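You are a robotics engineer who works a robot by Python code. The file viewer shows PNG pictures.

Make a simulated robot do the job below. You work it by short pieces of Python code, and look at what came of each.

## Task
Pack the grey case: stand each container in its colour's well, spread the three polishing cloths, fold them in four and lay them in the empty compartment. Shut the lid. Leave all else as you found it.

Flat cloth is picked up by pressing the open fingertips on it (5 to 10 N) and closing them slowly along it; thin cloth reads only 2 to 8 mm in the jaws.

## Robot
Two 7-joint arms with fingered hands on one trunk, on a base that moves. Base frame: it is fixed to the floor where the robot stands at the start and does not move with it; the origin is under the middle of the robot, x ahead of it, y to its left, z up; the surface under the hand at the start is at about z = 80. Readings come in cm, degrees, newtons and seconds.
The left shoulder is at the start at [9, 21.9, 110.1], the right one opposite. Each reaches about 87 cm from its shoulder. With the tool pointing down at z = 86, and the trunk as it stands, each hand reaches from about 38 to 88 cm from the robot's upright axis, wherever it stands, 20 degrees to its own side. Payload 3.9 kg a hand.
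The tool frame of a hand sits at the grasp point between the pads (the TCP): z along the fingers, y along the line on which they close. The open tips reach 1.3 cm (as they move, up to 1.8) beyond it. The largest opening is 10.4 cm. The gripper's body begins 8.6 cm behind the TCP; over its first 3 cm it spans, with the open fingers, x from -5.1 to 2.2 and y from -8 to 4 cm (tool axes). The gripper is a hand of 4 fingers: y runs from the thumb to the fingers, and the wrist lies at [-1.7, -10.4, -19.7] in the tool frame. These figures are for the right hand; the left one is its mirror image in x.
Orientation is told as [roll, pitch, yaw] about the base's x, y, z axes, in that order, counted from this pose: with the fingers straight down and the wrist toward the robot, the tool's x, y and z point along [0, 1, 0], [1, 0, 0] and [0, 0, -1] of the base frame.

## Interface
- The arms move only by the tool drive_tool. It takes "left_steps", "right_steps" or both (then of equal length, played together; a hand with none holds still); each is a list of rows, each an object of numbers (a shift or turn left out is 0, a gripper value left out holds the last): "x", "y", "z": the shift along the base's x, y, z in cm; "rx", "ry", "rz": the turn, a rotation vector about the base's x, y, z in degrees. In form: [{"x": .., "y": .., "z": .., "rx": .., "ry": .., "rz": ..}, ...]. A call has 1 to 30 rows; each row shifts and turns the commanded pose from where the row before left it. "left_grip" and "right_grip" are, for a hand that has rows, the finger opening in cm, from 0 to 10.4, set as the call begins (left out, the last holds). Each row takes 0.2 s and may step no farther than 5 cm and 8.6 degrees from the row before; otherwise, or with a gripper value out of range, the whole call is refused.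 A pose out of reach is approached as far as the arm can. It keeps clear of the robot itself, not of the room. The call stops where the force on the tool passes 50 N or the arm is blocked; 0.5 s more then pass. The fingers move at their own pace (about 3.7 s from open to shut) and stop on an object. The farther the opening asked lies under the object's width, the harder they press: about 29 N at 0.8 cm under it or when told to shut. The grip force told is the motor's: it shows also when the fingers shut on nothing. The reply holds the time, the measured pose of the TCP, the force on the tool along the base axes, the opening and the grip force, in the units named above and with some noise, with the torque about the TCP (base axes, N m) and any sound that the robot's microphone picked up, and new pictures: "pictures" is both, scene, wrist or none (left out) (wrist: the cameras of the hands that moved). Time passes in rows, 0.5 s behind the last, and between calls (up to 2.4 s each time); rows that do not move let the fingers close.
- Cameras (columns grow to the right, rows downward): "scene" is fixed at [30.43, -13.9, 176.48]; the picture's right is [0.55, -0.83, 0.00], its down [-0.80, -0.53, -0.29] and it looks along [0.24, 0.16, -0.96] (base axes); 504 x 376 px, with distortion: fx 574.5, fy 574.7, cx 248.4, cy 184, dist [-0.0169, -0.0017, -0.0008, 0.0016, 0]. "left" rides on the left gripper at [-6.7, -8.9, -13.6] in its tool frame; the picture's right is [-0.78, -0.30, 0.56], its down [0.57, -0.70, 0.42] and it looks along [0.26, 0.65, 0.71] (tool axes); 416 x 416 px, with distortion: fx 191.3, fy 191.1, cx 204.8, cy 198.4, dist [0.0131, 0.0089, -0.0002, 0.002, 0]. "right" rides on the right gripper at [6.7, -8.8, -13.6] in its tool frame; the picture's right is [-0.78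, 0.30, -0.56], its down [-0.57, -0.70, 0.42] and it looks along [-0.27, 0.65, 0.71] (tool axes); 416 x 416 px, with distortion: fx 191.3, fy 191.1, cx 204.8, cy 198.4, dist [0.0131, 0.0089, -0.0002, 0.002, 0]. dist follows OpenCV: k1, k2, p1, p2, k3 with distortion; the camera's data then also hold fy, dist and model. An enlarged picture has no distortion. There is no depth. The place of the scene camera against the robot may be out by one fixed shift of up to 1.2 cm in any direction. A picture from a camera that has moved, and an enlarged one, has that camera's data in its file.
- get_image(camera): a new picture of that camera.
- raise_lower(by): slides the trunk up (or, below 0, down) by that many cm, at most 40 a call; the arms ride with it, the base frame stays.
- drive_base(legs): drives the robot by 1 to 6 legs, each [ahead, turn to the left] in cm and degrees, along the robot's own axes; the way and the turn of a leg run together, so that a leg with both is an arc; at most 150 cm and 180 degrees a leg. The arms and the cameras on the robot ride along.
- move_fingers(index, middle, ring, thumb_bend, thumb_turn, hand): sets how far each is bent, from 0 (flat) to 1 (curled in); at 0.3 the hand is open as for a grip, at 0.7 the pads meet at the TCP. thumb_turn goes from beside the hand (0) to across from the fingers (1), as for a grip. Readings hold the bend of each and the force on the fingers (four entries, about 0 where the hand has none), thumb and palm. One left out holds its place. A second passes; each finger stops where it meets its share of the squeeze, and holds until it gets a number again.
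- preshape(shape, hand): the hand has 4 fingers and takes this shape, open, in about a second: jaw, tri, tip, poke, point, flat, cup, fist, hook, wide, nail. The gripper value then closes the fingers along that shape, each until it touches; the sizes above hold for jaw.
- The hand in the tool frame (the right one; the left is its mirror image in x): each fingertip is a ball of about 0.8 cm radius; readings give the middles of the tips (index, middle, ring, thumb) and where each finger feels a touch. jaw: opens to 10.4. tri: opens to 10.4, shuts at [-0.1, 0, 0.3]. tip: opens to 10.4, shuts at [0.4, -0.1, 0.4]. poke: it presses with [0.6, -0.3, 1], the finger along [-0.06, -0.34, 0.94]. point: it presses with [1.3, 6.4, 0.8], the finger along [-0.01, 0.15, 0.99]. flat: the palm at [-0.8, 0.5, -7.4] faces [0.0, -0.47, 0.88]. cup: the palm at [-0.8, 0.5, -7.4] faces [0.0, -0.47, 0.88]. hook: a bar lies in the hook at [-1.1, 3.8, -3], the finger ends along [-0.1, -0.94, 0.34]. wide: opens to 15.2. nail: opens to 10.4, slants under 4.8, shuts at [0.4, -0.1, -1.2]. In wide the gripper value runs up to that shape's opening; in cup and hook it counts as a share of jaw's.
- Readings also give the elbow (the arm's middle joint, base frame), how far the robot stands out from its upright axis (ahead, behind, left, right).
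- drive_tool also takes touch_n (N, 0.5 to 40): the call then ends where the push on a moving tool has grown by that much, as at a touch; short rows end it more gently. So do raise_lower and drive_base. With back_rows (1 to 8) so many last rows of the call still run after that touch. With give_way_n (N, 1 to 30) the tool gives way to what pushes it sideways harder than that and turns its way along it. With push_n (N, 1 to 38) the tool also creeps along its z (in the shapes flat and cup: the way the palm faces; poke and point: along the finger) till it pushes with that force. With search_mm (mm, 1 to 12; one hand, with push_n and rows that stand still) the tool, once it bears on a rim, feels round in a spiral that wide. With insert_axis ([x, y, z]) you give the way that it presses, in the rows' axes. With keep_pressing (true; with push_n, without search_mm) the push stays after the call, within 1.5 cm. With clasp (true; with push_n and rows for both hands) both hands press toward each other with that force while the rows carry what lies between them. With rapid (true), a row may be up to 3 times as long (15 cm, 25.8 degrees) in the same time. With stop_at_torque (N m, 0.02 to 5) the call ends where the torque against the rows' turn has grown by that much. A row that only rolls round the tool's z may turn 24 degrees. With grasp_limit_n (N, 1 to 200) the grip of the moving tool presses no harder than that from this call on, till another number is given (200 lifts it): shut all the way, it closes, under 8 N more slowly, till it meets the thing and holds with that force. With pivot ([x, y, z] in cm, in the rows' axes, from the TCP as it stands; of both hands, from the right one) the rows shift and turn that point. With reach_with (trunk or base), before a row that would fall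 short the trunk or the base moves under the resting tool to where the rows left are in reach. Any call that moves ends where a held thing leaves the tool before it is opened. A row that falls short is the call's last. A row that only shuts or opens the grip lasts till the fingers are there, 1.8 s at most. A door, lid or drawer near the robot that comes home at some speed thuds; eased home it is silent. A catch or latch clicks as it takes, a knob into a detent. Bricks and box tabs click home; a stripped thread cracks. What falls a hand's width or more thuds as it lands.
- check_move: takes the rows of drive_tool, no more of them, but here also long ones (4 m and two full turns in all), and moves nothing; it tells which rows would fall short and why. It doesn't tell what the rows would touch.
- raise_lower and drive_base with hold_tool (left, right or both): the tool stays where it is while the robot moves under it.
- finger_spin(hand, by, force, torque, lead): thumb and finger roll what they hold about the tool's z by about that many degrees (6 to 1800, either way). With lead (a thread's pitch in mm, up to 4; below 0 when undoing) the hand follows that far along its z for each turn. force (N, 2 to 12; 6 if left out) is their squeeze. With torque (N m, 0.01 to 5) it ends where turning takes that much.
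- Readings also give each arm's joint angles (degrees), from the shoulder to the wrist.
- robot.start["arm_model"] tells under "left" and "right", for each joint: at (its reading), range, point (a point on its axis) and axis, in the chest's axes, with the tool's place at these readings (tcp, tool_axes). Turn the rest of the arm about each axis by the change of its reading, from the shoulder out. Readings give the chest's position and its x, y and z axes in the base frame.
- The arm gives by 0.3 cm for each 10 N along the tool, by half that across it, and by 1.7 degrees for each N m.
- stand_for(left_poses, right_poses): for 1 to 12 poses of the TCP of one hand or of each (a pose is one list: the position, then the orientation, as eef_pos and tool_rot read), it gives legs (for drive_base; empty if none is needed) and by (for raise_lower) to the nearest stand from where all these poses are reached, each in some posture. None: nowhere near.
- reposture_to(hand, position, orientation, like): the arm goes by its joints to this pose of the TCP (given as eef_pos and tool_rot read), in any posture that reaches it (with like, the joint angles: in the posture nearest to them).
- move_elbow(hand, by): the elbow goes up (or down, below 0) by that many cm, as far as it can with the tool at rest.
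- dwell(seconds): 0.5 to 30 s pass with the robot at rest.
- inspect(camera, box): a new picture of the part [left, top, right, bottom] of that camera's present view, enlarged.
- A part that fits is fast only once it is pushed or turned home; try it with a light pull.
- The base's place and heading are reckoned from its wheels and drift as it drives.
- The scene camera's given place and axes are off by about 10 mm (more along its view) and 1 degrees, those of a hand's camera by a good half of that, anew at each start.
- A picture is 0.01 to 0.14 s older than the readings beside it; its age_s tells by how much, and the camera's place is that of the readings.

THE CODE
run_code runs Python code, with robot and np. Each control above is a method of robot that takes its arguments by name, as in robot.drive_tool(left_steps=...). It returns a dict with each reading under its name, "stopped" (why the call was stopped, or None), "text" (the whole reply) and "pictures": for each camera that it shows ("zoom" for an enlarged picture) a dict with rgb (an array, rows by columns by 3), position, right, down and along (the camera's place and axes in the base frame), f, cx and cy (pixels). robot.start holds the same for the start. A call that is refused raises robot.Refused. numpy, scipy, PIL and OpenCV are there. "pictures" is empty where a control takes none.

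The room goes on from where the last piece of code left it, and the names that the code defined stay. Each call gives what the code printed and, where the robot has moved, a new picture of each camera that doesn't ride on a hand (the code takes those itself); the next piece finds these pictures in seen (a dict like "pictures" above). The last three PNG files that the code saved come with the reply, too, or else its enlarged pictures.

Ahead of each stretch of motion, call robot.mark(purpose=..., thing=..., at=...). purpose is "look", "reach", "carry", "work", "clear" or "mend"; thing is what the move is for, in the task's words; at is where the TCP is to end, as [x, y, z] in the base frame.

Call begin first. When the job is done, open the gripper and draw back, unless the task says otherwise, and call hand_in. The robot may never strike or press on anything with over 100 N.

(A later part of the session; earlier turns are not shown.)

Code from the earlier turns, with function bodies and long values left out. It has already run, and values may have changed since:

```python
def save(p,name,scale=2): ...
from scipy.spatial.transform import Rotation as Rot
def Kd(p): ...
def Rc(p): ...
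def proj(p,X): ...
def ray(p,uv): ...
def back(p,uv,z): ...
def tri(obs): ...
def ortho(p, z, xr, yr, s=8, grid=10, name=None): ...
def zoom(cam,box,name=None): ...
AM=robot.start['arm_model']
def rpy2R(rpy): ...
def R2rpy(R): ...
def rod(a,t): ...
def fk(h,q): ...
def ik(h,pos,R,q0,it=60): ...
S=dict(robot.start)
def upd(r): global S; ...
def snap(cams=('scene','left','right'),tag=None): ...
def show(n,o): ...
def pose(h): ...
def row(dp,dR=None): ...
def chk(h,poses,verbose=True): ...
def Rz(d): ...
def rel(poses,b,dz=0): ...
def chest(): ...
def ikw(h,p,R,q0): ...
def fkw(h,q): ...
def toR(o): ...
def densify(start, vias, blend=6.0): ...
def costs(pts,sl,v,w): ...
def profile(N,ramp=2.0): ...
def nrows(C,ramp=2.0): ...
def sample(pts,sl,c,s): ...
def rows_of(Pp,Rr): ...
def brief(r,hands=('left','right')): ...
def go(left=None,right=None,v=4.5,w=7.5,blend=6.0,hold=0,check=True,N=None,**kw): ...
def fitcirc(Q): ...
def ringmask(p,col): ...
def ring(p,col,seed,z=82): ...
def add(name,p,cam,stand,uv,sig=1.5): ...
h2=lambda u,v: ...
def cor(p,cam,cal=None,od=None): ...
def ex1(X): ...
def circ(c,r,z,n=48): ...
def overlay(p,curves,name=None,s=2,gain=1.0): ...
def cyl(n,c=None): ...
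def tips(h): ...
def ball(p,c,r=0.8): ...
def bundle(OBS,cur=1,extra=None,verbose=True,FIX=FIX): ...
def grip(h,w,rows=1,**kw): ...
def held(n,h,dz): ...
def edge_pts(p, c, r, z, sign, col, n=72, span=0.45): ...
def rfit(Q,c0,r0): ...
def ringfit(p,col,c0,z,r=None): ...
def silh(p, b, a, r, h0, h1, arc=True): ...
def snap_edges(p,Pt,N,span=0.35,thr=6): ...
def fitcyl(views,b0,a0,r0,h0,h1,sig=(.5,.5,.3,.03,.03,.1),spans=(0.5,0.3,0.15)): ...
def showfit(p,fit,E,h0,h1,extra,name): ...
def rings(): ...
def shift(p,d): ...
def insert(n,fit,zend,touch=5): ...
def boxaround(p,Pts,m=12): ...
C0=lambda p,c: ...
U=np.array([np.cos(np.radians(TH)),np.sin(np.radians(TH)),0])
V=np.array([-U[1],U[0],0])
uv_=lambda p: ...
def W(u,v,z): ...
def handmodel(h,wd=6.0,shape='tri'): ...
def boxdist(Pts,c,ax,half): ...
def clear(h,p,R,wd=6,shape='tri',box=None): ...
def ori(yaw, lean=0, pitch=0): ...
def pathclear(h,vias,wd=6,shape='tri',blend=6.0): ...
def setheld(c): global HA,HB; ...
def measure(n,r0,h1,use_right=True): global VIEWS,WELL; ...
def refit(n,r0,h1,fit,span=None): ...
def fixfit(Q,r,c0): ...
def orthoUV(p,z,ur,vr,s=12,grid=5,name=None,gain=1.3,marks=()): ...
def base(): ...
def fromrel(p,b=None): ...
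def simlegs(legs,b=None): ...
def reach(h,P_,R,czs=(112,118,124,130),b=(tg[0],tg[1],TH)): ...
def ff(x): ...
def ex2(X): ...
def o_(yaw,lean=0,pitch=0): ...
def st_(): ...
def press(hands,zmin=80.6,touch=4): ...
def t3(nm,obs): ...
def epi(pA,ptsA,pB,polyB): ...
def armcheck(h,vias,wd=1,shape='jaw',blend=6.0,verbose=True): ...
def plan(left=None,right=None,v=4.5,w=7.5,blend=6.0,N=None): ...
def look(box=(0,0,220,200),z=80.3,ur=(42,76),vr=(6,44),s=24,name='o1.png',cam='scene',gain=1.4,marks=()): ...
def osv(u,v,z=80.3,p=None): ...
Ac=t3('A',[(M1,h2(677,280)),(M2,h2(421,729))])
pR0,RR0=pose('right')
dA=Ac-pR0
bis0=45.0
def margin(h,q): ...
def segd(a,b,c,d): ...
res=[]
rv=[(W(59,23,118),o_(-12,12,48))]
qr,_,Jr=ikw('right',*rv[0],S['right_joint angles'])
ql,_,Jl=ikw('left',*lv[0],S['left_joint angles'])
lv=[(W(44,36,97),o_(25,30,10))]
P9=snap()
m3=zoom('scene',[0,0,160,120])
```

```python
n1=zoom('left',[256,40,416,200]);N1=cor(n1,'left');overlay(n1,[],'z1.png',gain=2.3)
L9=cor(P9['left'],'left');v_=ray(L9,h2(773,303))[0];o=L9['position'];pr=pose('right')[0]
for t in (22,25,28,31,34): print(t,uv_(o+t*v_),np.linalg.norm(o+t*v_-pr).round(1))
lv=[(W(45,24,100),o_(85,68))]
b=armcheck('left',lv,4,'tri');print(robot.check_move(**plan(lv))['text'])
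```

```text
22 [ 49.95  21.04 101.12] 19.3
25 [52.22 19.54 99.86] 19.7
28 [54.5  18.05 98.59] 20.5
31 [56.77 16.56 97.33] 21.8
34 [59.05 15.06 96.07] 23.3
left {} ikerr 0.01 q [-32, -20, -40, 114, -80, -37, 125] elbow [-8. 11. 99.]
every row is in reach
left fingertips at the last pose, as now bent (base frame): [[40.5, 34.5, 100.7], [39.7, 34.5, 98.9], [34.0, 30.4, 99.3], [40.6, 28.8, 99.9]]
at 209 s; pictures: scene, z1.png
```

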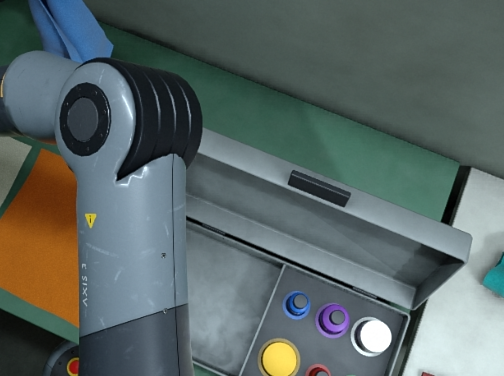

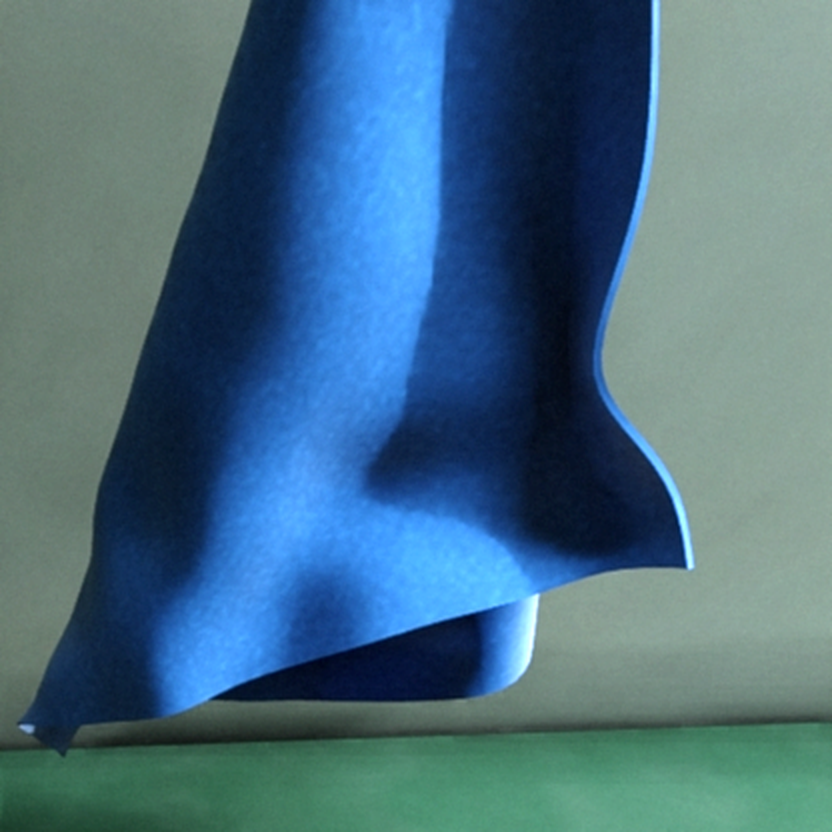

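```python
Rl=o_(95,62)
rv=[(W(59,29,118),pose('right')[1])];lv=[(W(48.5,25.5,103),Rl)]
a=armcheck('right',rv);b=armcheck('left',lv+[(W(55.5,25.6,100),Rl)],4,'tri')
print(robot.check_move(**plan(lv,rv,w=6.5))['text'])
print(robot.check_move(**plan(lv+[(W(55.5,25.6,100),Rl)],rv+rv,w=6.5))['text'])
qr,_,Jr=ikw('right',*rv[0],S['right_joint angles']);ql,_,Jl=ikw('left',*lv[0],S['left_joint angles']);print(segd(Jr[3],Jr[5],Jl[3],Jl[5]),uv_(Jr[5]),uv_(Jl[5]),np.round(ql),uv_(Jl[3]))
```

```text
right {} ikerr 0.02 q [114, 13, -110, 81, 51, -109, 118] elbow [ 37.   2. 135.]
left {} ikerr 0.02 q [4, -20, -31, 90, -73, -66, 134] elbow [ 6. 17. 97.]
every row is in reach
left fingertips at the last pose, as now bent (base frame): [[43.2, 36.7, 103.7], [42.2, 36.5, 101.9], [37.4, 31.5, 103.0], [44.2, 31.1, 102.9]]
right fingertips at the last pose, as now bent (base frame): [[53.5, 39.6, 117.9], [53.2, 37.8, 118.0], [52.4, 36.2, 118.5], [52.5, 38.8, 117.4]]
every row is in reach
left fingertips at the last pose, as now bent (base frame): [[50.1, 38.0, 100.7], [49.1, 37.9, 98.9], [44.3, 32.8, 100.0], [51.1, 32.4, 99.9]]
right fingertips at the last pose, as now bent (base frame): [[53.5, 39.5, 117.9], [53.2, 37.8, 118.0], [52.4, 36.1, 118.5], [52.5, 38.7, 117.4]]
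19.652925490461765 [ 38.37  35.71 123.29] [ 31.33  13.51 110.74] [-10. -20. -39. 106. -76. -66. 127.] [-3.000e-02  1.485e+01  9.704e+01]
at 209 s; pictures: scene
```

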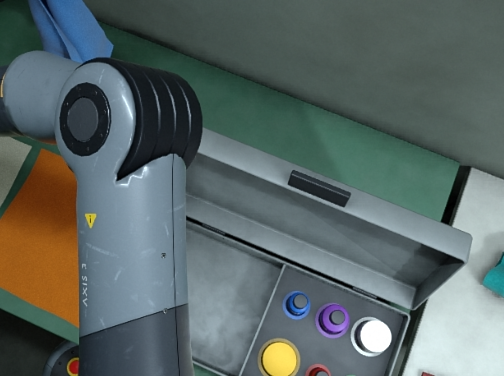

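```python
pr_before=pose('right')[0]
go(left=lv,right=rv,v=2.5,w=6.5,hold=3);st_()
N1s=shift(N1,pose('right')[0]-pr_before)
P9=snap();overlay(P9['left'],[],'left.png',gain=1.8)
n2=zoom('left',[170,130,350,310]);N2=cor(n2,'left');overlay(n2,[],'z1.png',gain=2.3)
m3=zoom('scene',[0,0,160,120]);overlay(m3,[],'z3.png',gain=1.8)
```

```text
t 212.2 stopped: None
  left [43.22, 33.72, 103.08] [-62.1, 0.2, 105.2] F [-0.1, 0.0, -0.5] w 4.07 g 0.1 ff [0.0, 0.0, 0.0, 0.0, 0.0, 0.1] q [10, 3, -48, 110, -56, -90, 138]
  right [52.95, 39.04, 118.03] [-12.1, -48.4, -1.3] F [0.3, 0.2, -0.2] w 0.0 g 29.1 ff [0.0, 0.0, 0.1, 0.0, 0.0, 0.0] q [120, 11, -116, 81, 59, -105, 122]
  > left joints allow a turn about the tool's z of: [170.0, -20.0]
  > right joints allow a turn about the tool's z of: [20.0, -180.0]
  > stops so far: 1
L [ 48.51  25.53 103.08] elbow [ 4.46 28.16 95.19] | R [ 59.03  29.05 118.03] elbow [ 35.07   3.52 137.08] chest 123.5
at 212 s; pictures: scene, left.png, z1.png, z3.png
```

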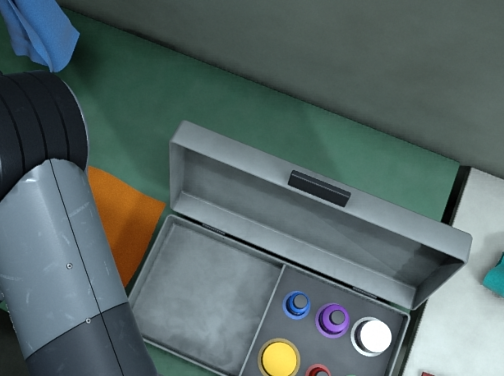

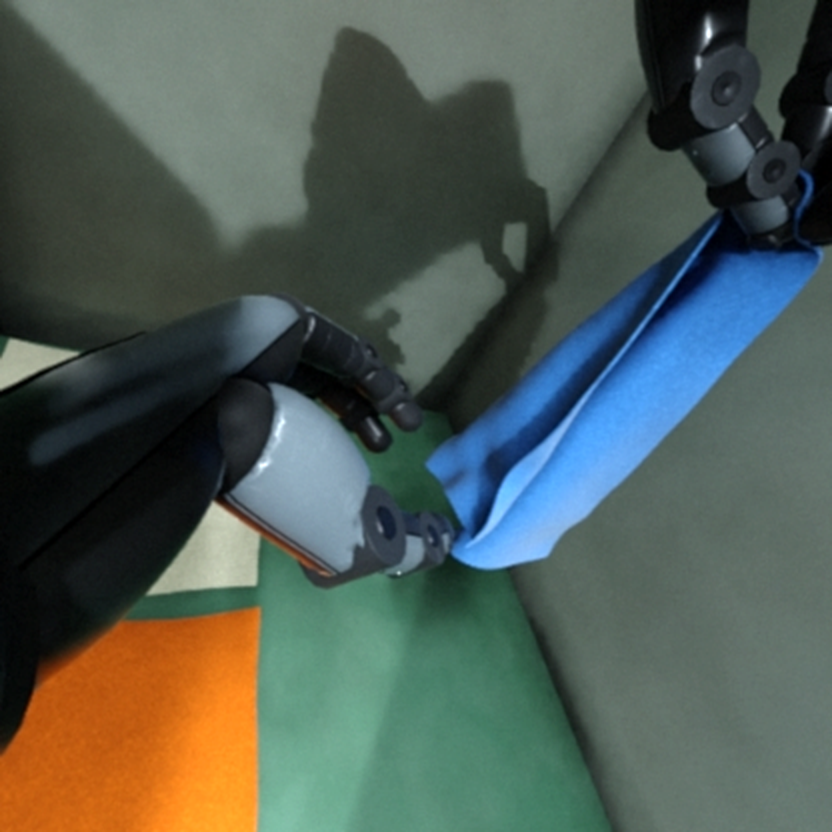

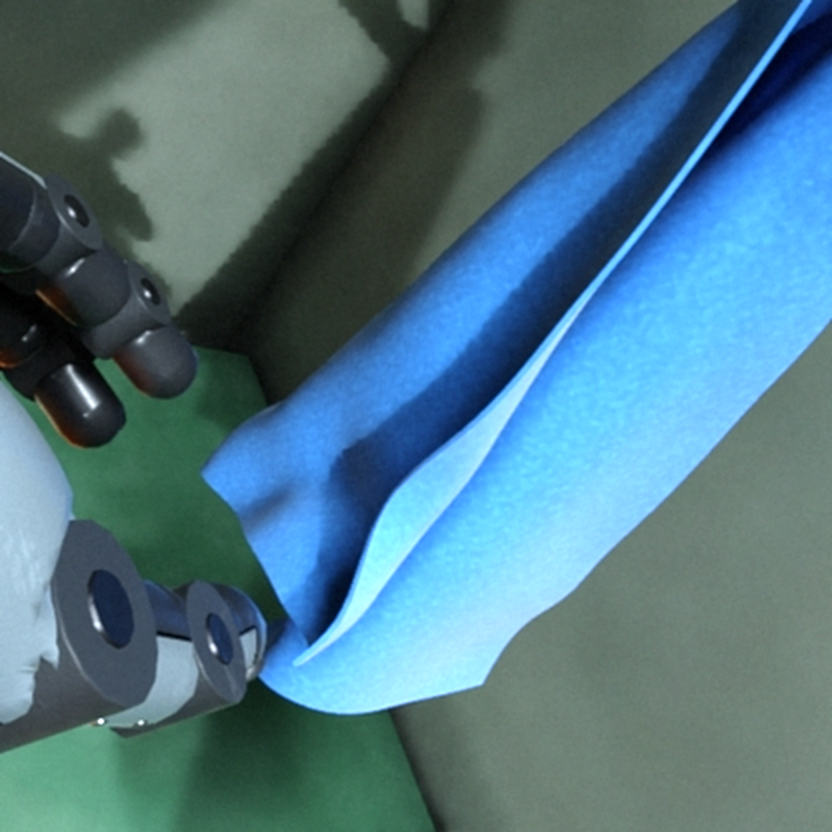

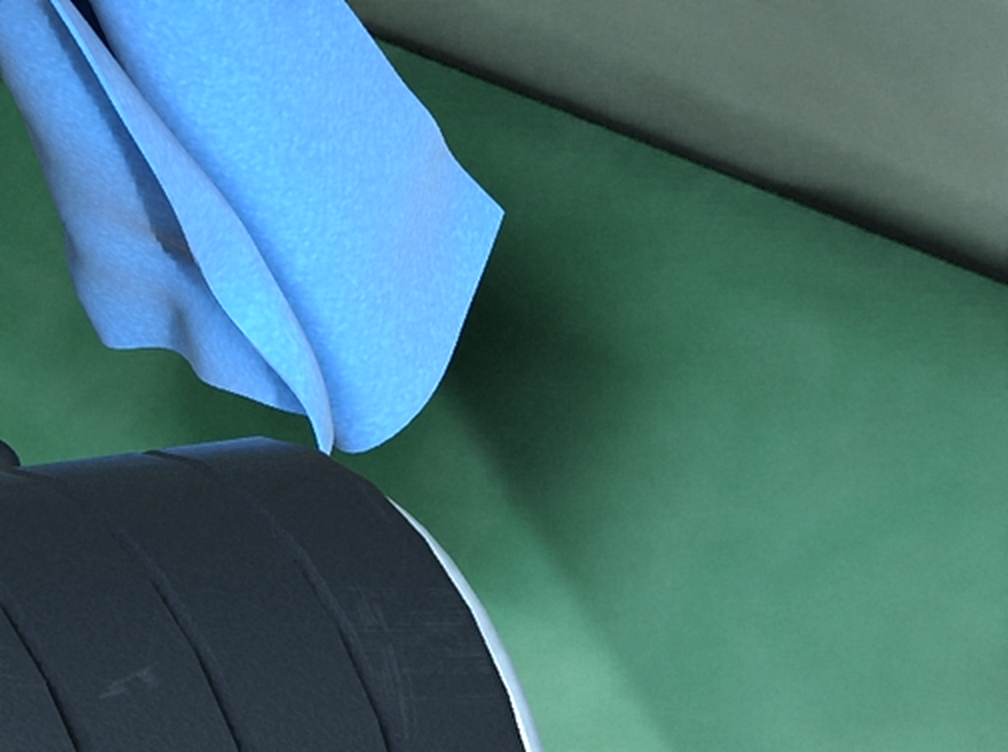

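```python
st_()
M3=cor(m3,'scene')
Ac=t3('A n1,n2',[(N1s,h2(692,568)),(N2,h2(294,665))])
t3('A n2,scene',[(M3,h2(327,458)),(N2,h2(294,665))])
t3('A all',[(N1s,h2(692,568)),(M3,h2(327,458)),(N2,h2(294,665))])
t3('D',[(M3,h2(505,212)),(N2,h2(482,686))])
print('side edge');ea=epi(N1s,[(686,530),(672,485),(640,440),(600,380),(612,300),(645,190)],N2,[(294,665),(325,637),(350,595),(368,545),(390,497),(440,450),(490,405),(560,325),(640,230),(720,120)])
print('lower edge');eb=epi(N1s,[(660,567),(620,569),(570,582),(500,603)],N2,[(294,665),(308,645),(275,595),(240,520),(203,473)])
```

```text
L [ 48.51  25.53 103.08] elbow [ 4.46 28.16 95.19] | R [ 59.03  29.05 118.03] elbow [ 35.07   3.52 137.08] chest 123.5
A n1,n2 [53.94 24.23 99.02] [0.15 0.15]
A n2,scene [54.5  24.57 98.09] [0. 0.]
A all [54.11 24.17 98.92] [0.14 0.12 0.22]
D [63.22 25.02 95.77] [0.02 0.02]
side edge
    (686, 530) [54.36 24.48 99.77] 0.01
    (672, 485) [ 54.59  24.91 100.61] 0.0
    (640, 440) [ 54.85  25.61 101.44] 0.01
    (600, 380) [ 55.23  26.45 102.49] 0.01
    (612, 300) [ 55.47  26.61 103.84] 0.0
    (645, 190) [ 55.63  26.62 105.52] 0.0
lower edge
    (660, 567) [54.38 24.63 99.  ] 0.0
    (620, 569) [53.4  25.9  99.54] 0.0
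    (570, 582) [53.6  26.54 99.2 ] 0.0
    (500, 603) [53.98 27.45 98.61] 0.0
at 212 s; pictures: none, as the robot has not moved
```

```python
Rl=o_(113,62);gA=W(54.9,25.6,100.2)
bdir=np.cos(np.radians(40))*U+np.sin(np.radians(40))*V
lv=[(gA-4.0*bdir+[0,0,0.8],Rl,1.5),(gA,Rl)]
b=armcheck('left',lv,4,'tri')
if b['lid_hand'][0]>2 and b['lid_arm'][0]>2:
    go(left=lv,v=1.6,w=6,hold=1);st_()
    n2=zoom('left',[160,160,300,300]);N2=cor(n2,'left');overlay(n2,[],'z1.png',gain=2.0)
    m3=zoom('scene',[0,0,130,100]);overlay(m3,[],'z3.png',gain=1.8)
```

```text
left {'lid_hand': (4.5, [55.0, 25.0, 100.0]), 'lid_arm': (5.9, [55.0, 25.0, 100.0])} ikerr 0.03 q [24, -11, -42, 79, -61, -98, 153] elbow [12. 23. 98.]
t 214.2 stopped: None
  left [49.47, 35.0, 100.18] [-62.0, -0.3, 123.1] F [-0.4, 0.3, -0.5] w 4.07 g 0.1 ff [0.0, 0.0, 0.0, 0.0, 0.0, 0.0] q [31, -2, -50, 81, -46, -106, 158]
  > left joints allow a turn about the tool's z of: [170.0, -20.0]
  > stops so far: 1
L [ 54.89  25.69 100.18] elbow [14.72 27.72 99.58] | R [ 59.02  29.05 118.01] elbow [ 35.08   3.56 137.2 ] chest 123.5
at 215 s; pictures: scene, z1.png, z3.png
```

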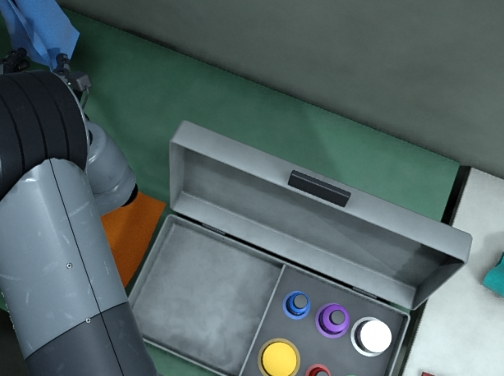

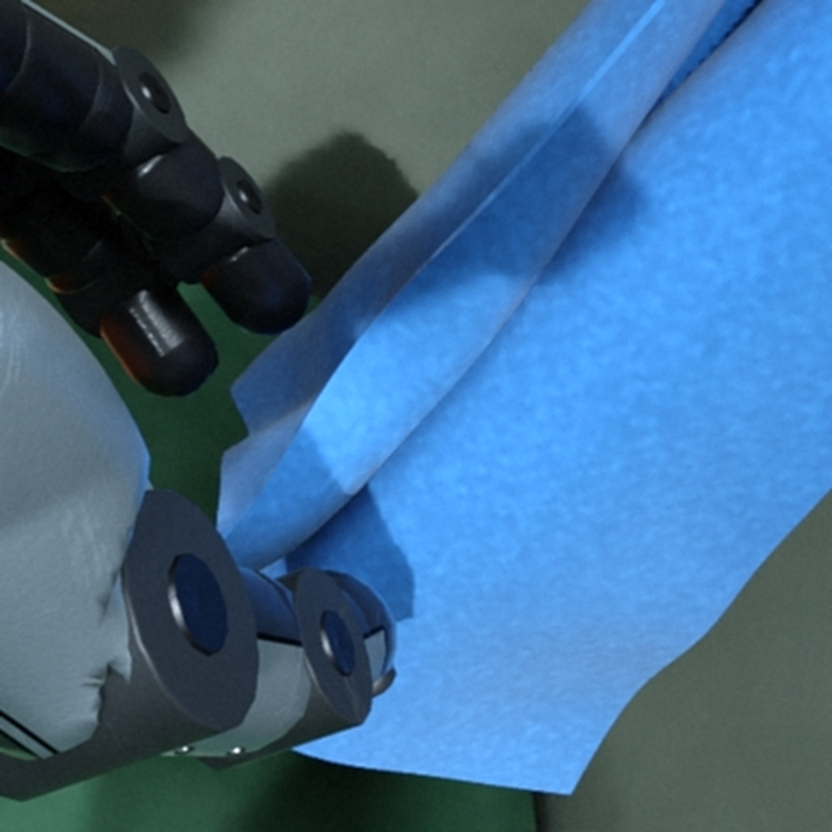

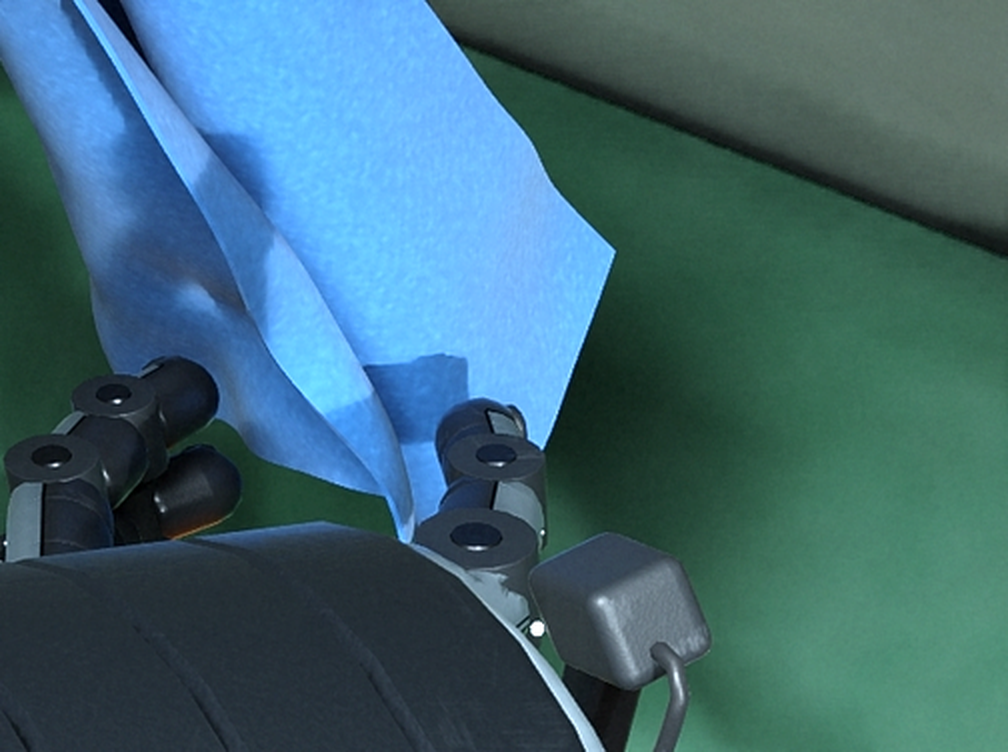

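```python
r=grip('left',0,rows=2);print(r['left_fingertips'])
n2=zoom('left',[160,160,300,300]);overlay(n2,[],'z3.png',gain=2.0)
robot.mark(purpose='work',thing='blue polishing cloth',at=W(61,33,110).tolist())
lv=[(W(56,30,101),o_(60,55),4),(W(61,33,110),o_(0,25,15))]
rv=[(W(60,21,115),o_(-5,8,35),4),(W(61,15,110),o_(0,8,20))]
a=armcheck('right',rv);b=armcheck('left',lv,1,'tri')
st=plan(lv,rv,v=2.5,w=7);print(len(st['left_steps']),robot.check_move(**st)['text'])
pl=pose('left')[0].copy();pr=pose('right')[0].copy();ds=[]
for a_,b_ in zip(st['left_steps'],st['right_steps']):
    pl+=[a_['x'],a_['y'],a_['z']];pr+=[b_['x'],b_['y'],b_['z']];ds.append(round(np.linalg.norm(pl-pr),1))
print(ds)
```

```text
t 217.2 stopped: None
  left [49.46, 34.99, 100.17] [-61.9, -0.3, 123.1] F [-0.5, 0.2, -0.4] w 0.0 g 28.4 ff [0.0, 0.0, 0.0, 0.0, 0.0, 0.1] q [31, -2, -50, 81, -46, -106, 158]
  > left joints allow a turn about the tool's z of: [170.0, -20.0]
  > stops so far: 1
[[-0.69, 0.23, 0.4], [1.07, 0.05, 0.37], [2.91, -0.71, -5.97], [0.04, -0.86, 0.32]]
right {} ikerr 0.03 q [117, 50, -118, 117, 53, -79, 118] elbow [ 40. -15. 140.]
left {'lid_hand': (4.5, [55.0, 26.0, 100.0]), 'lid_arm': (5.9, [55.0, 26.0, 100.0]), 'side_elbow': (-1.1, [60.0, 33.0, 109.0])} ikerr 0.01 q [59, 59, -55, 102, 66, -37, 49] elbow [ 12.  53. 120.]
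20 every row is in reach
left fingertips at the last pose, as now bent (base frame): [[54.5, 42.5, 110.0], [54.3, 44.1, 109.2], [51.5, 48.1, 113.9], [53.4, 43.0, 109.5]]
right fingertips at the last pose, as now bent (base frame): [[57.6, 26.3, 109.7], [57.8, 24.5, 109.8], [57.8, 22.7, 110.4], [56.8, 25.2, 109.6]]
[np.float64(18.2), np.float64(17.3), np.float64(16.7), np.float64(16.5), np.float64(16.4), np.float64(16.2), np.float64(16.1), np.float64(15.9), np.float64(15.8), np.float64(15.7), np.float64(15.7), np.float64(15.7), np.float64(15.7), np.float64(15.7), np.float64(15.8), np.float64(16.1), np.float64(16.5), np.float64(17.1), np.float64(17.7), np.float64(18.0)]
at 217 s; pictures: scene, z3.png
```

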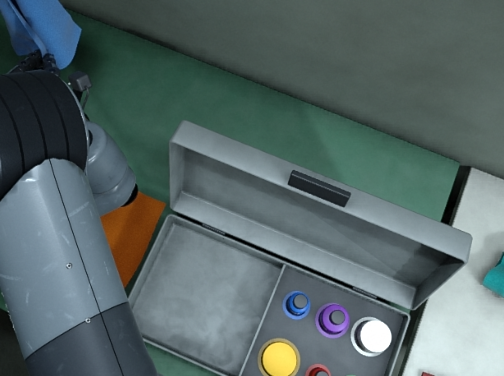

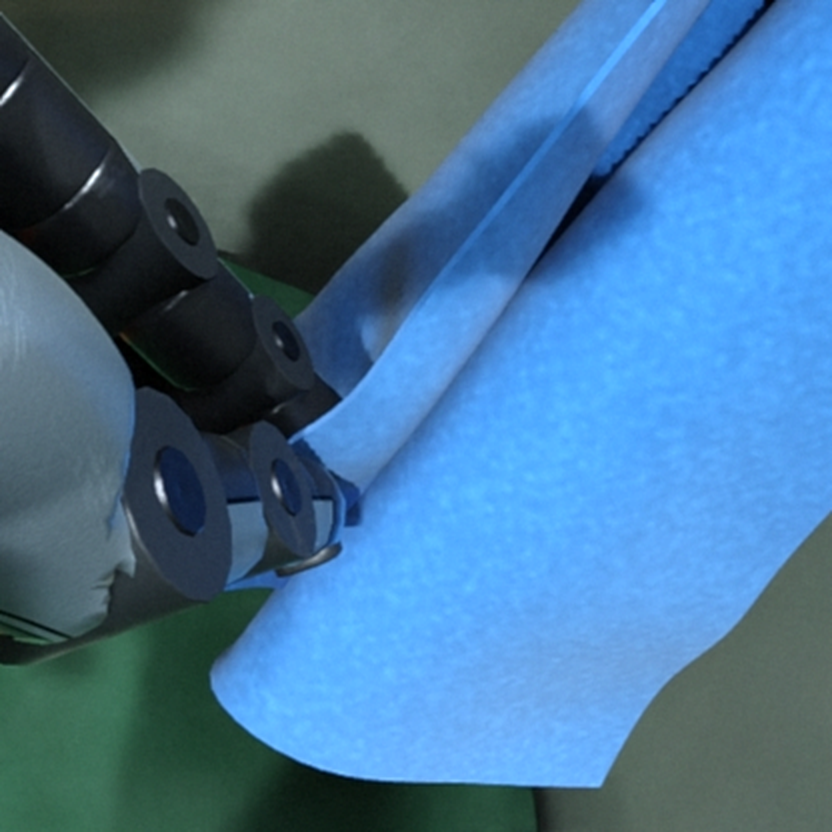

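```python
for yaw,ln,pt,z in [(25,25,0,110),(30,10,0,108),(20,40,0,108),(35,25,0,106),(15,10,0,106),(40,20,10,108)]:
    lv=[(W(56,29,101),o_((113+yaw)/2,(62+ln)/2),4),(W(61,32,z),o_(yaw,ln,pt))]
    print(yaw,ln,pt,z,end=' ');armcheck('left',lv,1,'tri')
```

```text
25 25 0 110 left {'lid_hand': (4.5, [55.0, 26.0, 100.0]), 'lid_arm': (5.9, [55.0, 26.0, 100.0]), 'side_elbow': (7.2, [61.0, 32.0, 109.0])} ikerr 0.01 q [48, 31, -30, 100, 36, -79, 65] elbow [ 17.  44. 109.]
30 10 0 108 left {'lid_hand': (4.5, [55.0, 26.0, 100.0]), 'lid_arm': (5.9, [55.0, 26.0, 100.0])} ikerr 0.01 q [51, 23, -33, 93, 23, -91, 62] elbow [ 20.  41. 109.]
20 40 0 108 left {'lid_hand': (4.5, [55.0, 26.0, 100.0]), 'lid_arm': (5.9, [55.0, 26.0, 100.0]), 'side_elbow': (2.8, [61.0, 32.0, 108.0])} ikerr 0.01 q [45, 43, -35, 101, 53, -56, 67] elbow [ 13.  49. 111.]
35 25 0 106 left {'lid_hand': (4.5, [55.0, 26.0, 100.0]), 'lid_arm': (5.9, [55.0, 26.0, 100.0])} ikerr 0.01 q [44, 27, -32, 99, 25, -80, 73] elbow [ 16.  43. 107.]
15 10 0 106 left {'lid_hand': (4.5, [55.0, 26.0, 100.0]), 'lid_arm': (5.9, [55.0, 26.0, 100.0])} ikerr 0.02 q [51, 29, -35, 94, 35, -81, 50] elbow [ 18.  43. 110.]
40 20 10 108 left {'lid_hand': (4.5, [55.0, 26.0, 100.0]), 'lid_arm': (5.9, [55.0, 26.0, 100.0])} ikerr 0.01 q [44, 25, -36, 101, 10, -84, 77] elbow [ 17.  42. 107.]
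at 217 s; pictures: none, as the robot has not moved
```

```python
lv=[(W(56,29,101),o_(62,35),4),(W(61,32.5,107),o_(10,8,5))]
rv=[(W(60,21,114),o_(-5,8,32),4),(W(61,14,107),o_(0,5,15))]
a=armcheck('right',rv);b=armcheck('left',lv,1,'tri')
if b['side_elbow'][0]>4 and a['lid_arm'][0]>3:
    go(left=lv,right=rv,v=2.5,w=7,hold=2);st_()
    m1=zoom('left',[150,170,370,390]);m2=zoom('right',[0,60,290,350]);overlay(m1,[],'z1.png',gain=1.8);overlay(m2,[],'z2.png',gain=1.8)
```

```text
right {} ikerr 0.03 q [114, 53, -118, 117, 52, -75, 118] elbow [ 41. -17. 139.]
left {'lid_hand': (4.5, [55.0, 26.0, 100.0]), 'lid_arm': (5.9, [55.0, 26.0, 100.0]), 'side_elbow': (6.9, [61.0, 32.0, 107.0])} ikerr 0.02 q [50, 32, -36, 97, 35, -77, 47] elbow [ 17.  45. 110.]
t 219.4 stopped: stopped in row 9 (left hand): the arm was blocked (arm near the other arm); the commanded pose is now the measured one
  left [50.0, 37.02, 100.85] [-46.4, -3.1, 94.2] F [-0.4, 0.0, -0.6] w 0.0 g 29.3 ff [0.1, 0.0, 0.0, 0.1, 0.1, 0.1] q [29, 13, -47, 102, -26, -93, 128]
  right [54.73, 32.77, 114.67] [-8.7, -34.9, 3.4] F [0.6, -0.2, -0.4] w 0.0 g 29.7 ff [0.1, 0.0, 0.0, 0.0, 0.1, 0.1] q [119, 31, -114, 104, 56, -95, 125]
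  > left joints allow a turn about the tool's z of: [190.0, -10.0]
  > right joints allow a turn about the tool's z of: [70.0, -220.0]
  > stops so far: 2
  > stopped in row 9 (left hand): the arm was blocked (arm near the other arm); the commanded pose is now the measured one
L [ 55.77  27.58 100.85] elbow [12.23 35.08 99.39] | R [ 59.67  22.56 114.67] elbow [ 38.75  -5.44 140.11] chest 123.5
at 220 s; pictures: scene, z1.png, z2.png
```

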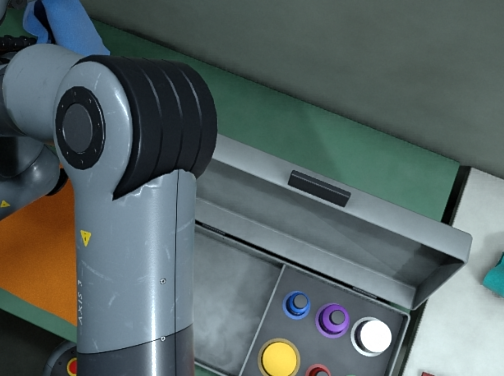

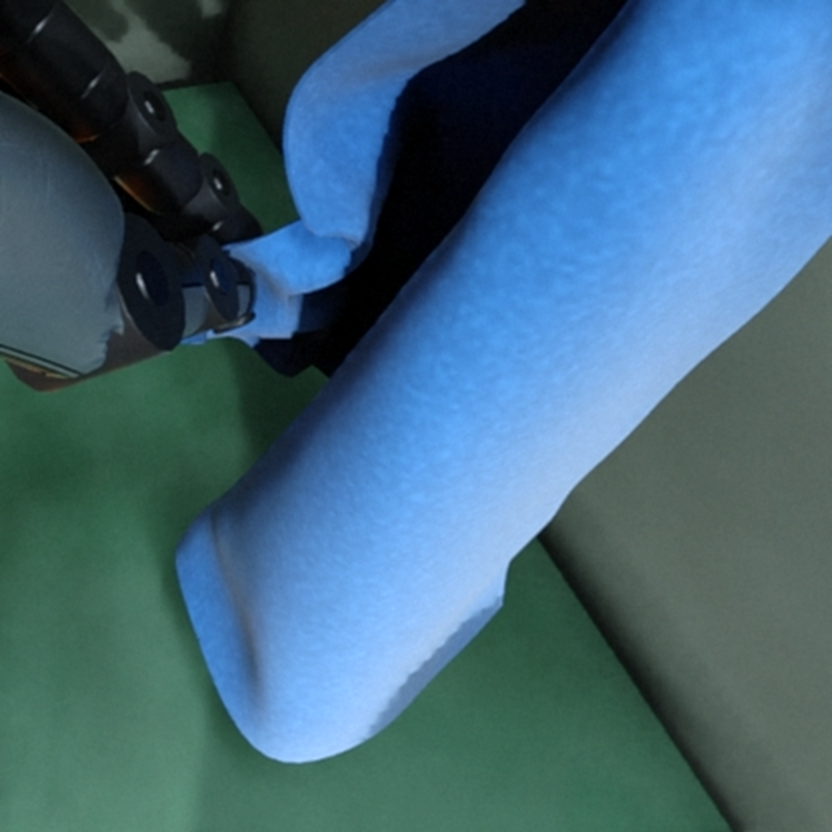

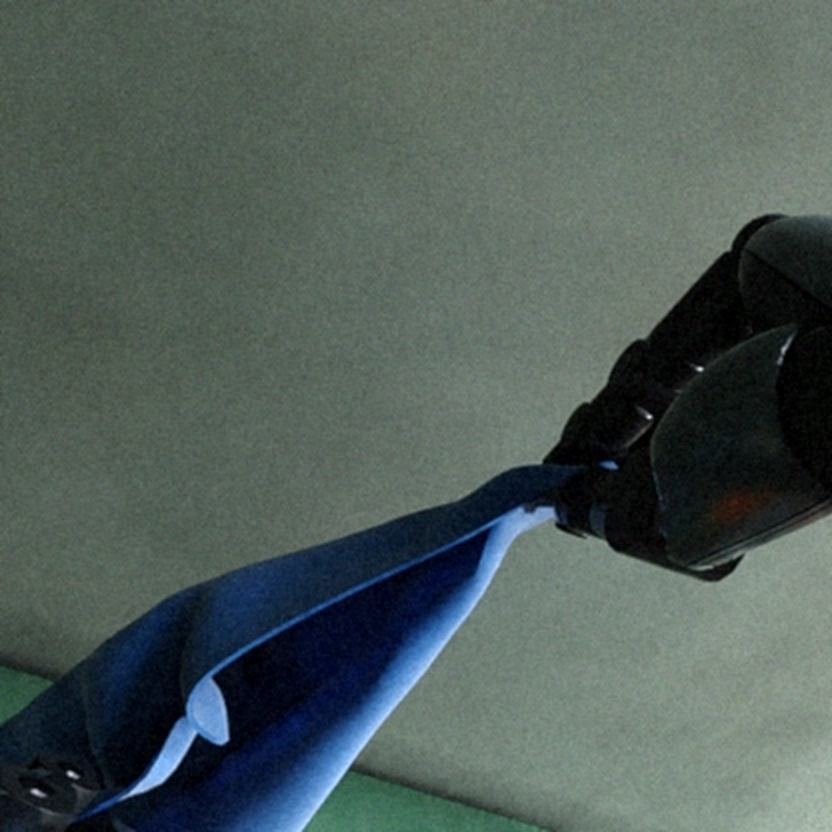

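```python
def bodies(h,p,R,q,wd=1,shape='tri'):
    A=handmodel(h,wd,shape);q,e,J=ikw(h,p,R,q)
    F=np.c_[np.linspace(J[3],J[5],8),np.linspace(6,4.5,8)]
    return np.r_[np.c_[A[:,:3]@R.T+p,A[:,3]],F],q
def interarm(st,wd=(1,1),verbose=True):
    Pz={h:[pose(h)[0].copy(),pose(h)[1].copy()] for h in('left','right')};Q={h:np.array(S[h+'_joint angles'],float) for h in Pz};out=[]
    n=len(next(iter(st.values())))
    for i in range(-1,n):
        B={}
        for h,w_ in zip(Pz,wd):
            if i>=0 and h+'_steps' in st:
                r_=st[h+'_steps'][i];Pz[h][0]=Pz[h][0]+[r_.get(k,0) for k in 'xyz'];Pz[h][1]=Rot.from_rotvec([r_.get(k,0) for k in('rx','ry','rz')],degrees=True).as_matrix()@Pz[h][1]
            B[h],Q[h]=bodies(h,Pz[h][0],Pz[h][1],Q[h],w_,S[h+'_shape'] if S[h+'_shape']=='tri' else 'jaw')
        d=np.linalg.norm(B['left'][:,None,:3]-B['right'][None,:,:3],axis=2)-B['left'][:,3][:,None]-B['right'][:,3][None]
        out.append((round(float(d.min()),1),round(float(np.linalg.norm(Pz['left'][0]-Pz['right'][0])),1)))
    if verbose: print('arm gap',[o[0] for o in out]);print('tcp gap',[o[1] for o in out])
    return min(o[0] for o in out)
lv=[(W(56,31,100.5),o_(62,55),3),(W(58,33,102),o_(35,40),3),(W(61,32.5,107),o_(12,8,5))]
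rv=[(W(60,22,116),o_(0,0,22),3),(W(61,18,112),o_(3,0,15),3),(W(61,14,107),o_(0,5,15))]
a=armcheck('right',rv);b=armcheck('left',lv,1,'tri');st=plan(lv,rv,v=2.5,w=7);interarm(st);print(robot.check_move(**st)['text'])
```

```text
right {} ikerr 0.01 q [112, 54, -117, 118, 51, -74, 117] elbow [ 41. -17. 139.]
left {'side_elbow': (2.0, [59.0, 33.0, 104.0])} ikerr 0.02 q [60, 45, -51, 98, 46, -68, 56] elbow [ 17.  49. 117.]
arm gap [1.8, 1.3, 1.5, 2.9, 5.0, 4.7, 4.0, 3.3, 2.9, 2.5, 1.3, 0.3, -0.3, -0.3, 0.3, 0.6]
tcp gap [15.2, 15.5, 16.2, 16.9, 17.4, 17.7, 17.8, 17.8, 17.7, 17.6, 17.5, 17.5, 17.5, 17.8, 18.3, 18.5]
every row is in reach
left fingertips at the last pose, as now bent (base frame): [[54.7, 42.2, 106.8], [53.9, 43.9, 106.5], [51.8, 46.0, 112.9], [53.4, 42.6, 106.7]]
right fingertips at the last pose, as now bent (base frame): [[57.8, 25.4, 106.7], [58.1, 23.6, 106.7], [58.1, 21.8, 107.3], [57.1, 24.3, 106.7]]
at 222 s; pictures: scene
```

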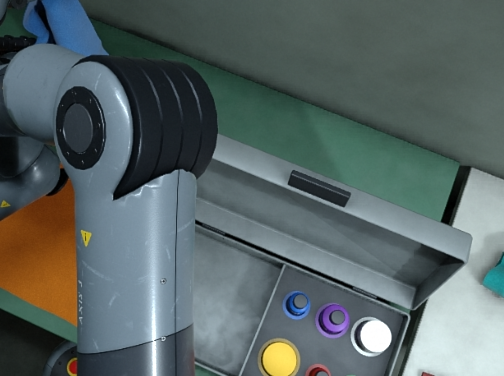

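```python
rv=[(W(60,21.5,116),o_(2,-3,20),3),(W(61,17,112),o_(10,-8,15),3),(W(61,13,107),o_(12,-10,15))]
for v1,v2,v3 in [((65,42),(42,30),(25,22,0)),((60,45),(40,25),(20,18,0)),((70,40),(50,25),(30,25,0)),((60,40),(30,20),(10,15,0))]:
    lv=[(W(56.5,30.5,100.5),o_(*v1),3),(W(58.5,32,102),o_(*v2),3),(W(61,31.5,107),o_(*v3))]
    print(v1,v2,v3);b=armcheck('left',lv,1,'tri');st=plan(lv,rv,v=2.5,w=7);interarm(st)
```

```text
(65, 42) (42, 30) (25, 22, 0)
left {'side_elbow': (6.7, [61.0, 32.0, 107.0])} ikerr 0.02 q [49, 33, -35, 97, 38, -77, 63] elbow [ 17.  45. 110.]
arm gap [1.8, 1.3, 1.1, 0.8, 1.6, 2.6, 3.7, 3.8, 4.0, 4.5, 5.6, 7.5, 8.5]
tcp gap [15.2, 15.5, 16.1, 16.8, 17.3, 17.6, 17.8, 17.7, 17.6, 17.4, 17.5, 18.1, 18.5]
(60, 45) (40, 25) (20, 18, 0)
left {'side_elbow': (6.1, [60.0, 32.0, 105.0])} ikerr 0.02 q [52, 34, -37, 96, 42, -77, 58] elbow [ 18.  45. 112.]
arm gap [1.8, 1.3, 1.2, 1.4, 2.6, 3.7, 4.0, 3.9, 3.8, 4.0, 4.3, 5.4, 7.3, 8.2]
tcp gap [15.2, 15.5, 16.1, 16.7, 17.2, 17.6, 17.7, 17.8, 17.7, 17.6, 17.4, 17.5, 18.1, 18.5]
(70, 40) (50, 25) (30, 25, 0)
left {} ikerr 0.01 q [46, 28, -31, 98, 31, -79, 66] elbow [ 17.  43. 108.]
arm gap [1.8, 1.4, 1.1, 0.3, 0.5, 1.1, 1.9, 2.2, 3.0, 4.0, 5.3, 7.4, 8.5]
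tcp gap [15.2, 15.5, 16.1, 16.8, 17.3, 17.6, 17.8, 17.7, 17.6, 17.4, 17.5, 18.1, 18.5]
(60, 40) (30, 20) (10, 15, 0)
left {'side_elbow': (6.1, [60.0, 32.0, 106.0])} ikerr 0.02 q [54, 34, -36, 93, 47, -76, 46] elbow [ 18.  45. 112.]
arm gap [1.8, 1.3, 1.0, 0.8, 1.4, 2.4, 2.9, 3.6, 3.8, 3.8, 3.9, 4.3, 5.5, 7.5, 8.5]
tcp gap [15.2, 15.5, 16.1, 16.7, 17.2, 17.5, 17.7, 17.8, 17.7, 17.7, 17.6, 17.4, 17.5, 18.1, 18.5]
at 222 s; pictures: none, as the robot has not moved
```

```python
lv=[(W(56,28.5,100),o_(80,48),1.5),(W(56.5,30.5,100),o_(60,45),3),(W(58.5,32,102),o_(40,25),3),(W(61,31.5,107),o_(20,18))]
rv=[(W(59.7,22.5,116.5),o_(-3,3,26),1.5),(W(60,21.5,116),o_(2,-3,20),3),(W(61,17,112),o_(10,-8,15),3),(W(61,13,107),o_(12,-10,15))]
b=armcheck('left',lv,1,'tri');a=armcheck('right',rv);g=interarm(plan(lv,rv,v=2.5,w=7))
if b['side_elbow'][0]>4 and a['lid_arm'][0]>3 and g>1.5:
    go(left=lv,right=rv,v=2.5,w=7,hold=2);st_()
    m1=zoom('left',[150,170,370,390]);m2=zoom('right',[0,60,290,350]);overlay(m1,[],'z1.png',gain=1.8);overlay(m2,[],'z2.png',gain=1.8)
```

```text
left {'side_elbow': (5.9, [60.0, 32.0, 105.0])} ikerr 0.03 q [52, 35, -38, 96, 42, -76, 59] elbow [ 18.  46. 112.]
right {} ikerr 0.03 q [105, 72, -116, 124, 31, -51, 116] elbow [ 39. -26. 136.]
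arm gap [1.8, 1.9, 2.5, 2.5, 2.8, 3.5, 4.1, 4.1, 4.2, 3.9, 4.0, 4.2, 5.3, 7.2, 8.2]
tcp gap [15.2, 15.6, 16.8, 17.8, 18.2, 18.3, 18.2, 18.1, 17.9, 17.8, 17.6, 17.4, 17.5, 18.1, 18.5]
t 228.0 stopped: None
  left [54.45, 41.81, 107.06] [-18.0, 0.1, 30.3] F [-0.4, 0.1, -0.8] w 0.0 g 28.6 ff [0.0, 0.0, 0.1, 0.0, 0.0, 0.1] q [53, 35, -37, 96, 42, -77, 58]
  right [57.67, 23.66, 107.03] [10.1, -15.0, 22.3] F [0.3, 0.2, -0.2] w 0.0 g 29.1 ff [0.1, 0.0, 0.2, 0.0, 0.1, 0.0] q [105, 72, -116, 125, 31, -51, 116]
  > left joints allow a turn about the tool's z of: [110.0, -100.0]
  > right joints allow a turn about the tool's z of: [90.0, -360.0]
  > stops so far: 2
L [ 60.99  31.51 107.06] elbow [ 17.83  45.47 111.8 ] | R [ 60.95  13.07 107.03] elbow [ 39.02 -26.42 135.79] chest 123.5
at 228 s; pictures: scene, z1.png, z2.png
```

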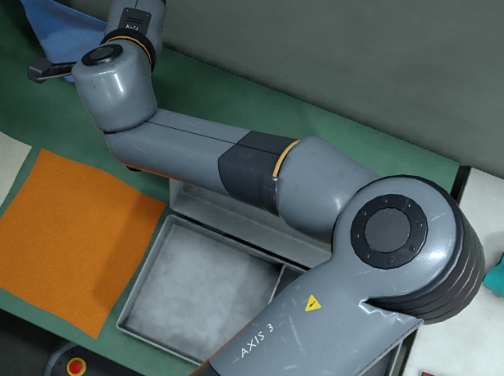

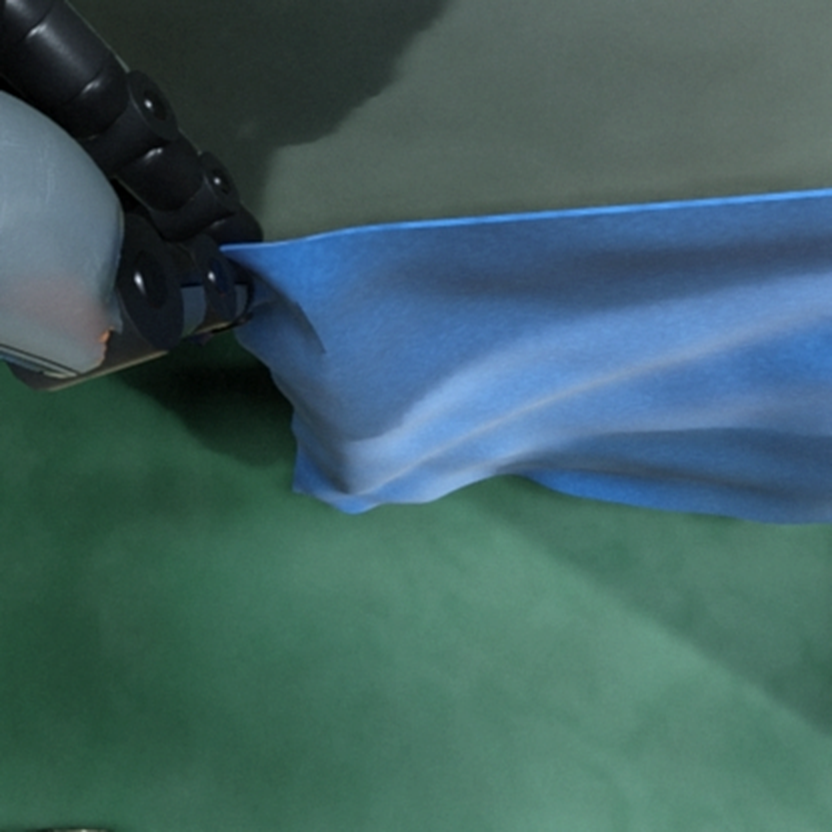

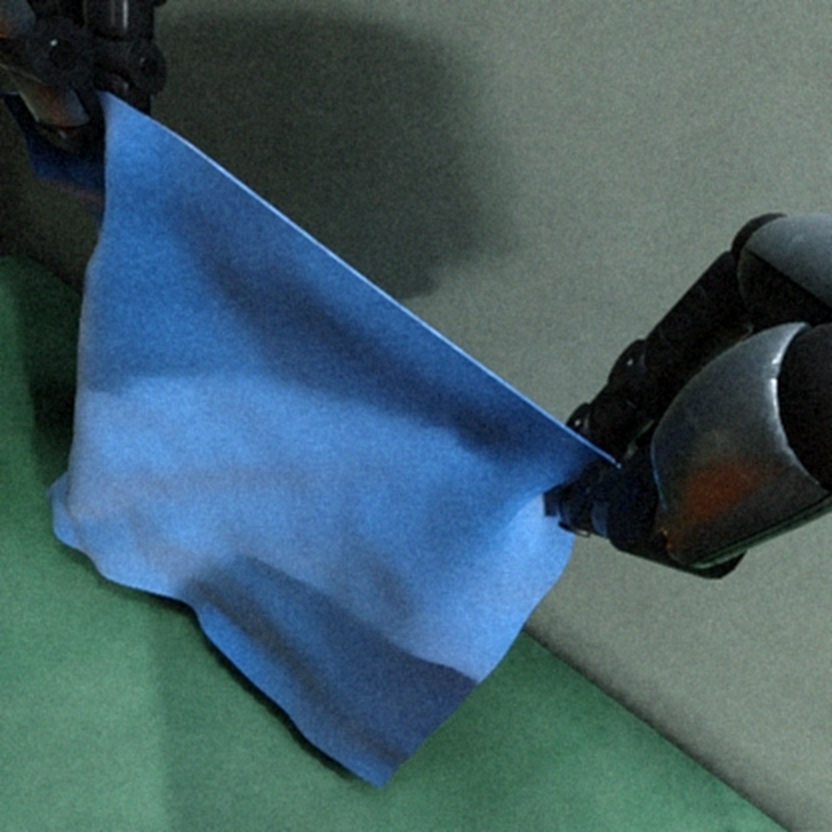

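```python
lv=[(W(68.3,32.6,107),o_(12,18,15),2),(W(68.3,32.6,102.5),o_(12,18,15),1.5),(W(57.8,32.6,92.3),o_(10,15,20),5),(W(49.6,32.6,82.8),o_(8,12,25))]
rv=[(W(68.3,13.1,107),o_(12,-8,20),2),(W(68.3,13.1,102.5),o_(12,-8,20),1.5),(W(57.8,13.1,92.3),o_(10,-3,22),5),(W(49.6,13.1,82.8),o_(10,-3,25))]
b=armcheck('left',lv,1,'tri');a=armcheck('right',rv);g=interarm(plan(lv,rv,v=1.8,w=5))
```

```text
left {'back': (1.9, [68.0, 33.0, 104.0]), 'side_elbow': (6.1, [61.0, 32.0, 107.0]), 'table': (1.7, [50.0, 33.0, 83.0])} ikerr 0.03 q [6, 33, -39, 101, -7, -27, 54] elbow [-2. 42. 99.]
right {'lid_hand': (1.9, [62.0, 13.0, 96.0]), 'lid_arm': (3.3, [61.0, 13.0, 95.0]), 'back': (1.2, [68.0, 13.0, 105.0]), 'case': (5.3, [50.0, 13.0, 83.0]), 'table': (1.7, [50.0, 13.0, 83.0])} ikerr 0.03 q [74, 43, -125, 113, -4, -84, 143] elbow [ 43. -17. 119.]
arm gap [8.2, 8.1, 7.9, 7.8, 7.8, 7.8, 7.9, 7.9, 7.6, 7.3, 7.0, 6.7, 6.4, 6.1, 5.8, 5.5, 5.4, 5.3, 5.2, 5.1, 5.1, 5.0, 5.0, 4.9]
tcp gap [18.4, 18.5, 18.7, 19.0, 19.3, 19.5, 19.5, 19.5, 19.5, 19.5, 19.5, 19.5, 19.5, 19.5, 19.5, 19.5, 19.5, 19.5, 19.5, 19.5, 19.5, 19.5, 19.5, 19.5]
at 228 s; pictures: none, as the robot has not moved
```

```python
lv=[(W(68,34.4,107),o_(15,16,15),2),(W(68,34.4,102.5),o_(15,16,15),1.5),(W(57.8,34.4,92.3),o_(12,15,20),5),(W(49.6,34.4,82.8),o_(10,14,25))]
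rv=[(W(68,14.9,107),o_(12,-8,20),2),(W(68,14.9,102.5),o_(12,-8,20),1.5),(W(57.8,14.9,92.3),o_(10,-3,22),5),(W(49.6,14.9,82.8),o_(10,-3,25))]
b=armcheck('left',lv,1,'tri');a=armcheck('right',rv);g=interarm(plan(lv,rv,v=1.8,w=5),verbose=False)
if b['side_elbow'][0]>4 and a['lid_arm'][0]>3 and a['lid_hand'][0]>2.5 and g>3:
    robot.mark(purpose='work',thing='blue polishing cloth',at=lv[-1][0].tolist())
    go(left=lv,right=rv,v=1.8,w=5,hold=1);st_()
    P9=snap();overlay(P9['left'],[],'left.png',gain=1.4);overlay(P9['right'],[],'right.png',gain=1.4)
    sv=look(vr=(6,48),s=22)
```

```text
left {'back': (2.2, [68.0, 34.0, 104.0]), 'side_elbow': (5.7, [60.0, 34.0, 94.0]), 'table': (1.7, [50.0, 34.0, 83.0])} ikerr 0.03 q [6, 35, -38, 100, -5, -25, 56] elbow [-2. 43. 99.]
right {'lid_hand': (3.2, [62.0, 15.0, 96.0]), 'lid_arm': (4.0, [61.0, 15.0, 95.0]), 'back': (1.5, [68.0, 15.0, 105.0]), 'case': (6.9, [50.0, 15.0, 83.0]), 'table': (1.7, [50.0, 15.0, 83.0])} ikerr 0.03 q [75, 39, -125, 111, -1, -84, 144] elbow [ 43. -15. 119.]
t 233.6 stopped: None
  left [42.63, 42.53, 82.7] [-14.1, -25.0, 20.2] F [0.0, -2.9, 0.0] w 0.0 g 29.2 ff [0.0, 0.0, 0.0, 0.0, 0.1, 0.1] q [5, 35, -38, 100, -7, -23, 57]
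  right [46.21, 23.49, 82.71] [2.9, -25.0, 19.8] F [-0.3, 2.5, 0.1] w 0.0 g 28.8 ff [0.1, 0.0, 0.0, 0.1, 0.1, 0.0] q [72, 39, -122, 110, -3, -85, 142]
  > left joints allow a turn about the tool's z of: [320.0, -70.0]
  > right joints allow a turn about the tool's z of: [70.0, -90.0]
  > stops so far: 2
L [49.49 34.31 82.7 ] elbow [-2.89 42.09 99.  ] | R [49.64 14.94 82.71] elbow [ 42.86 -15.92 117.59] chest 123.5
at 234 s; pictures: scene, left.png, right.png, o1.png
```

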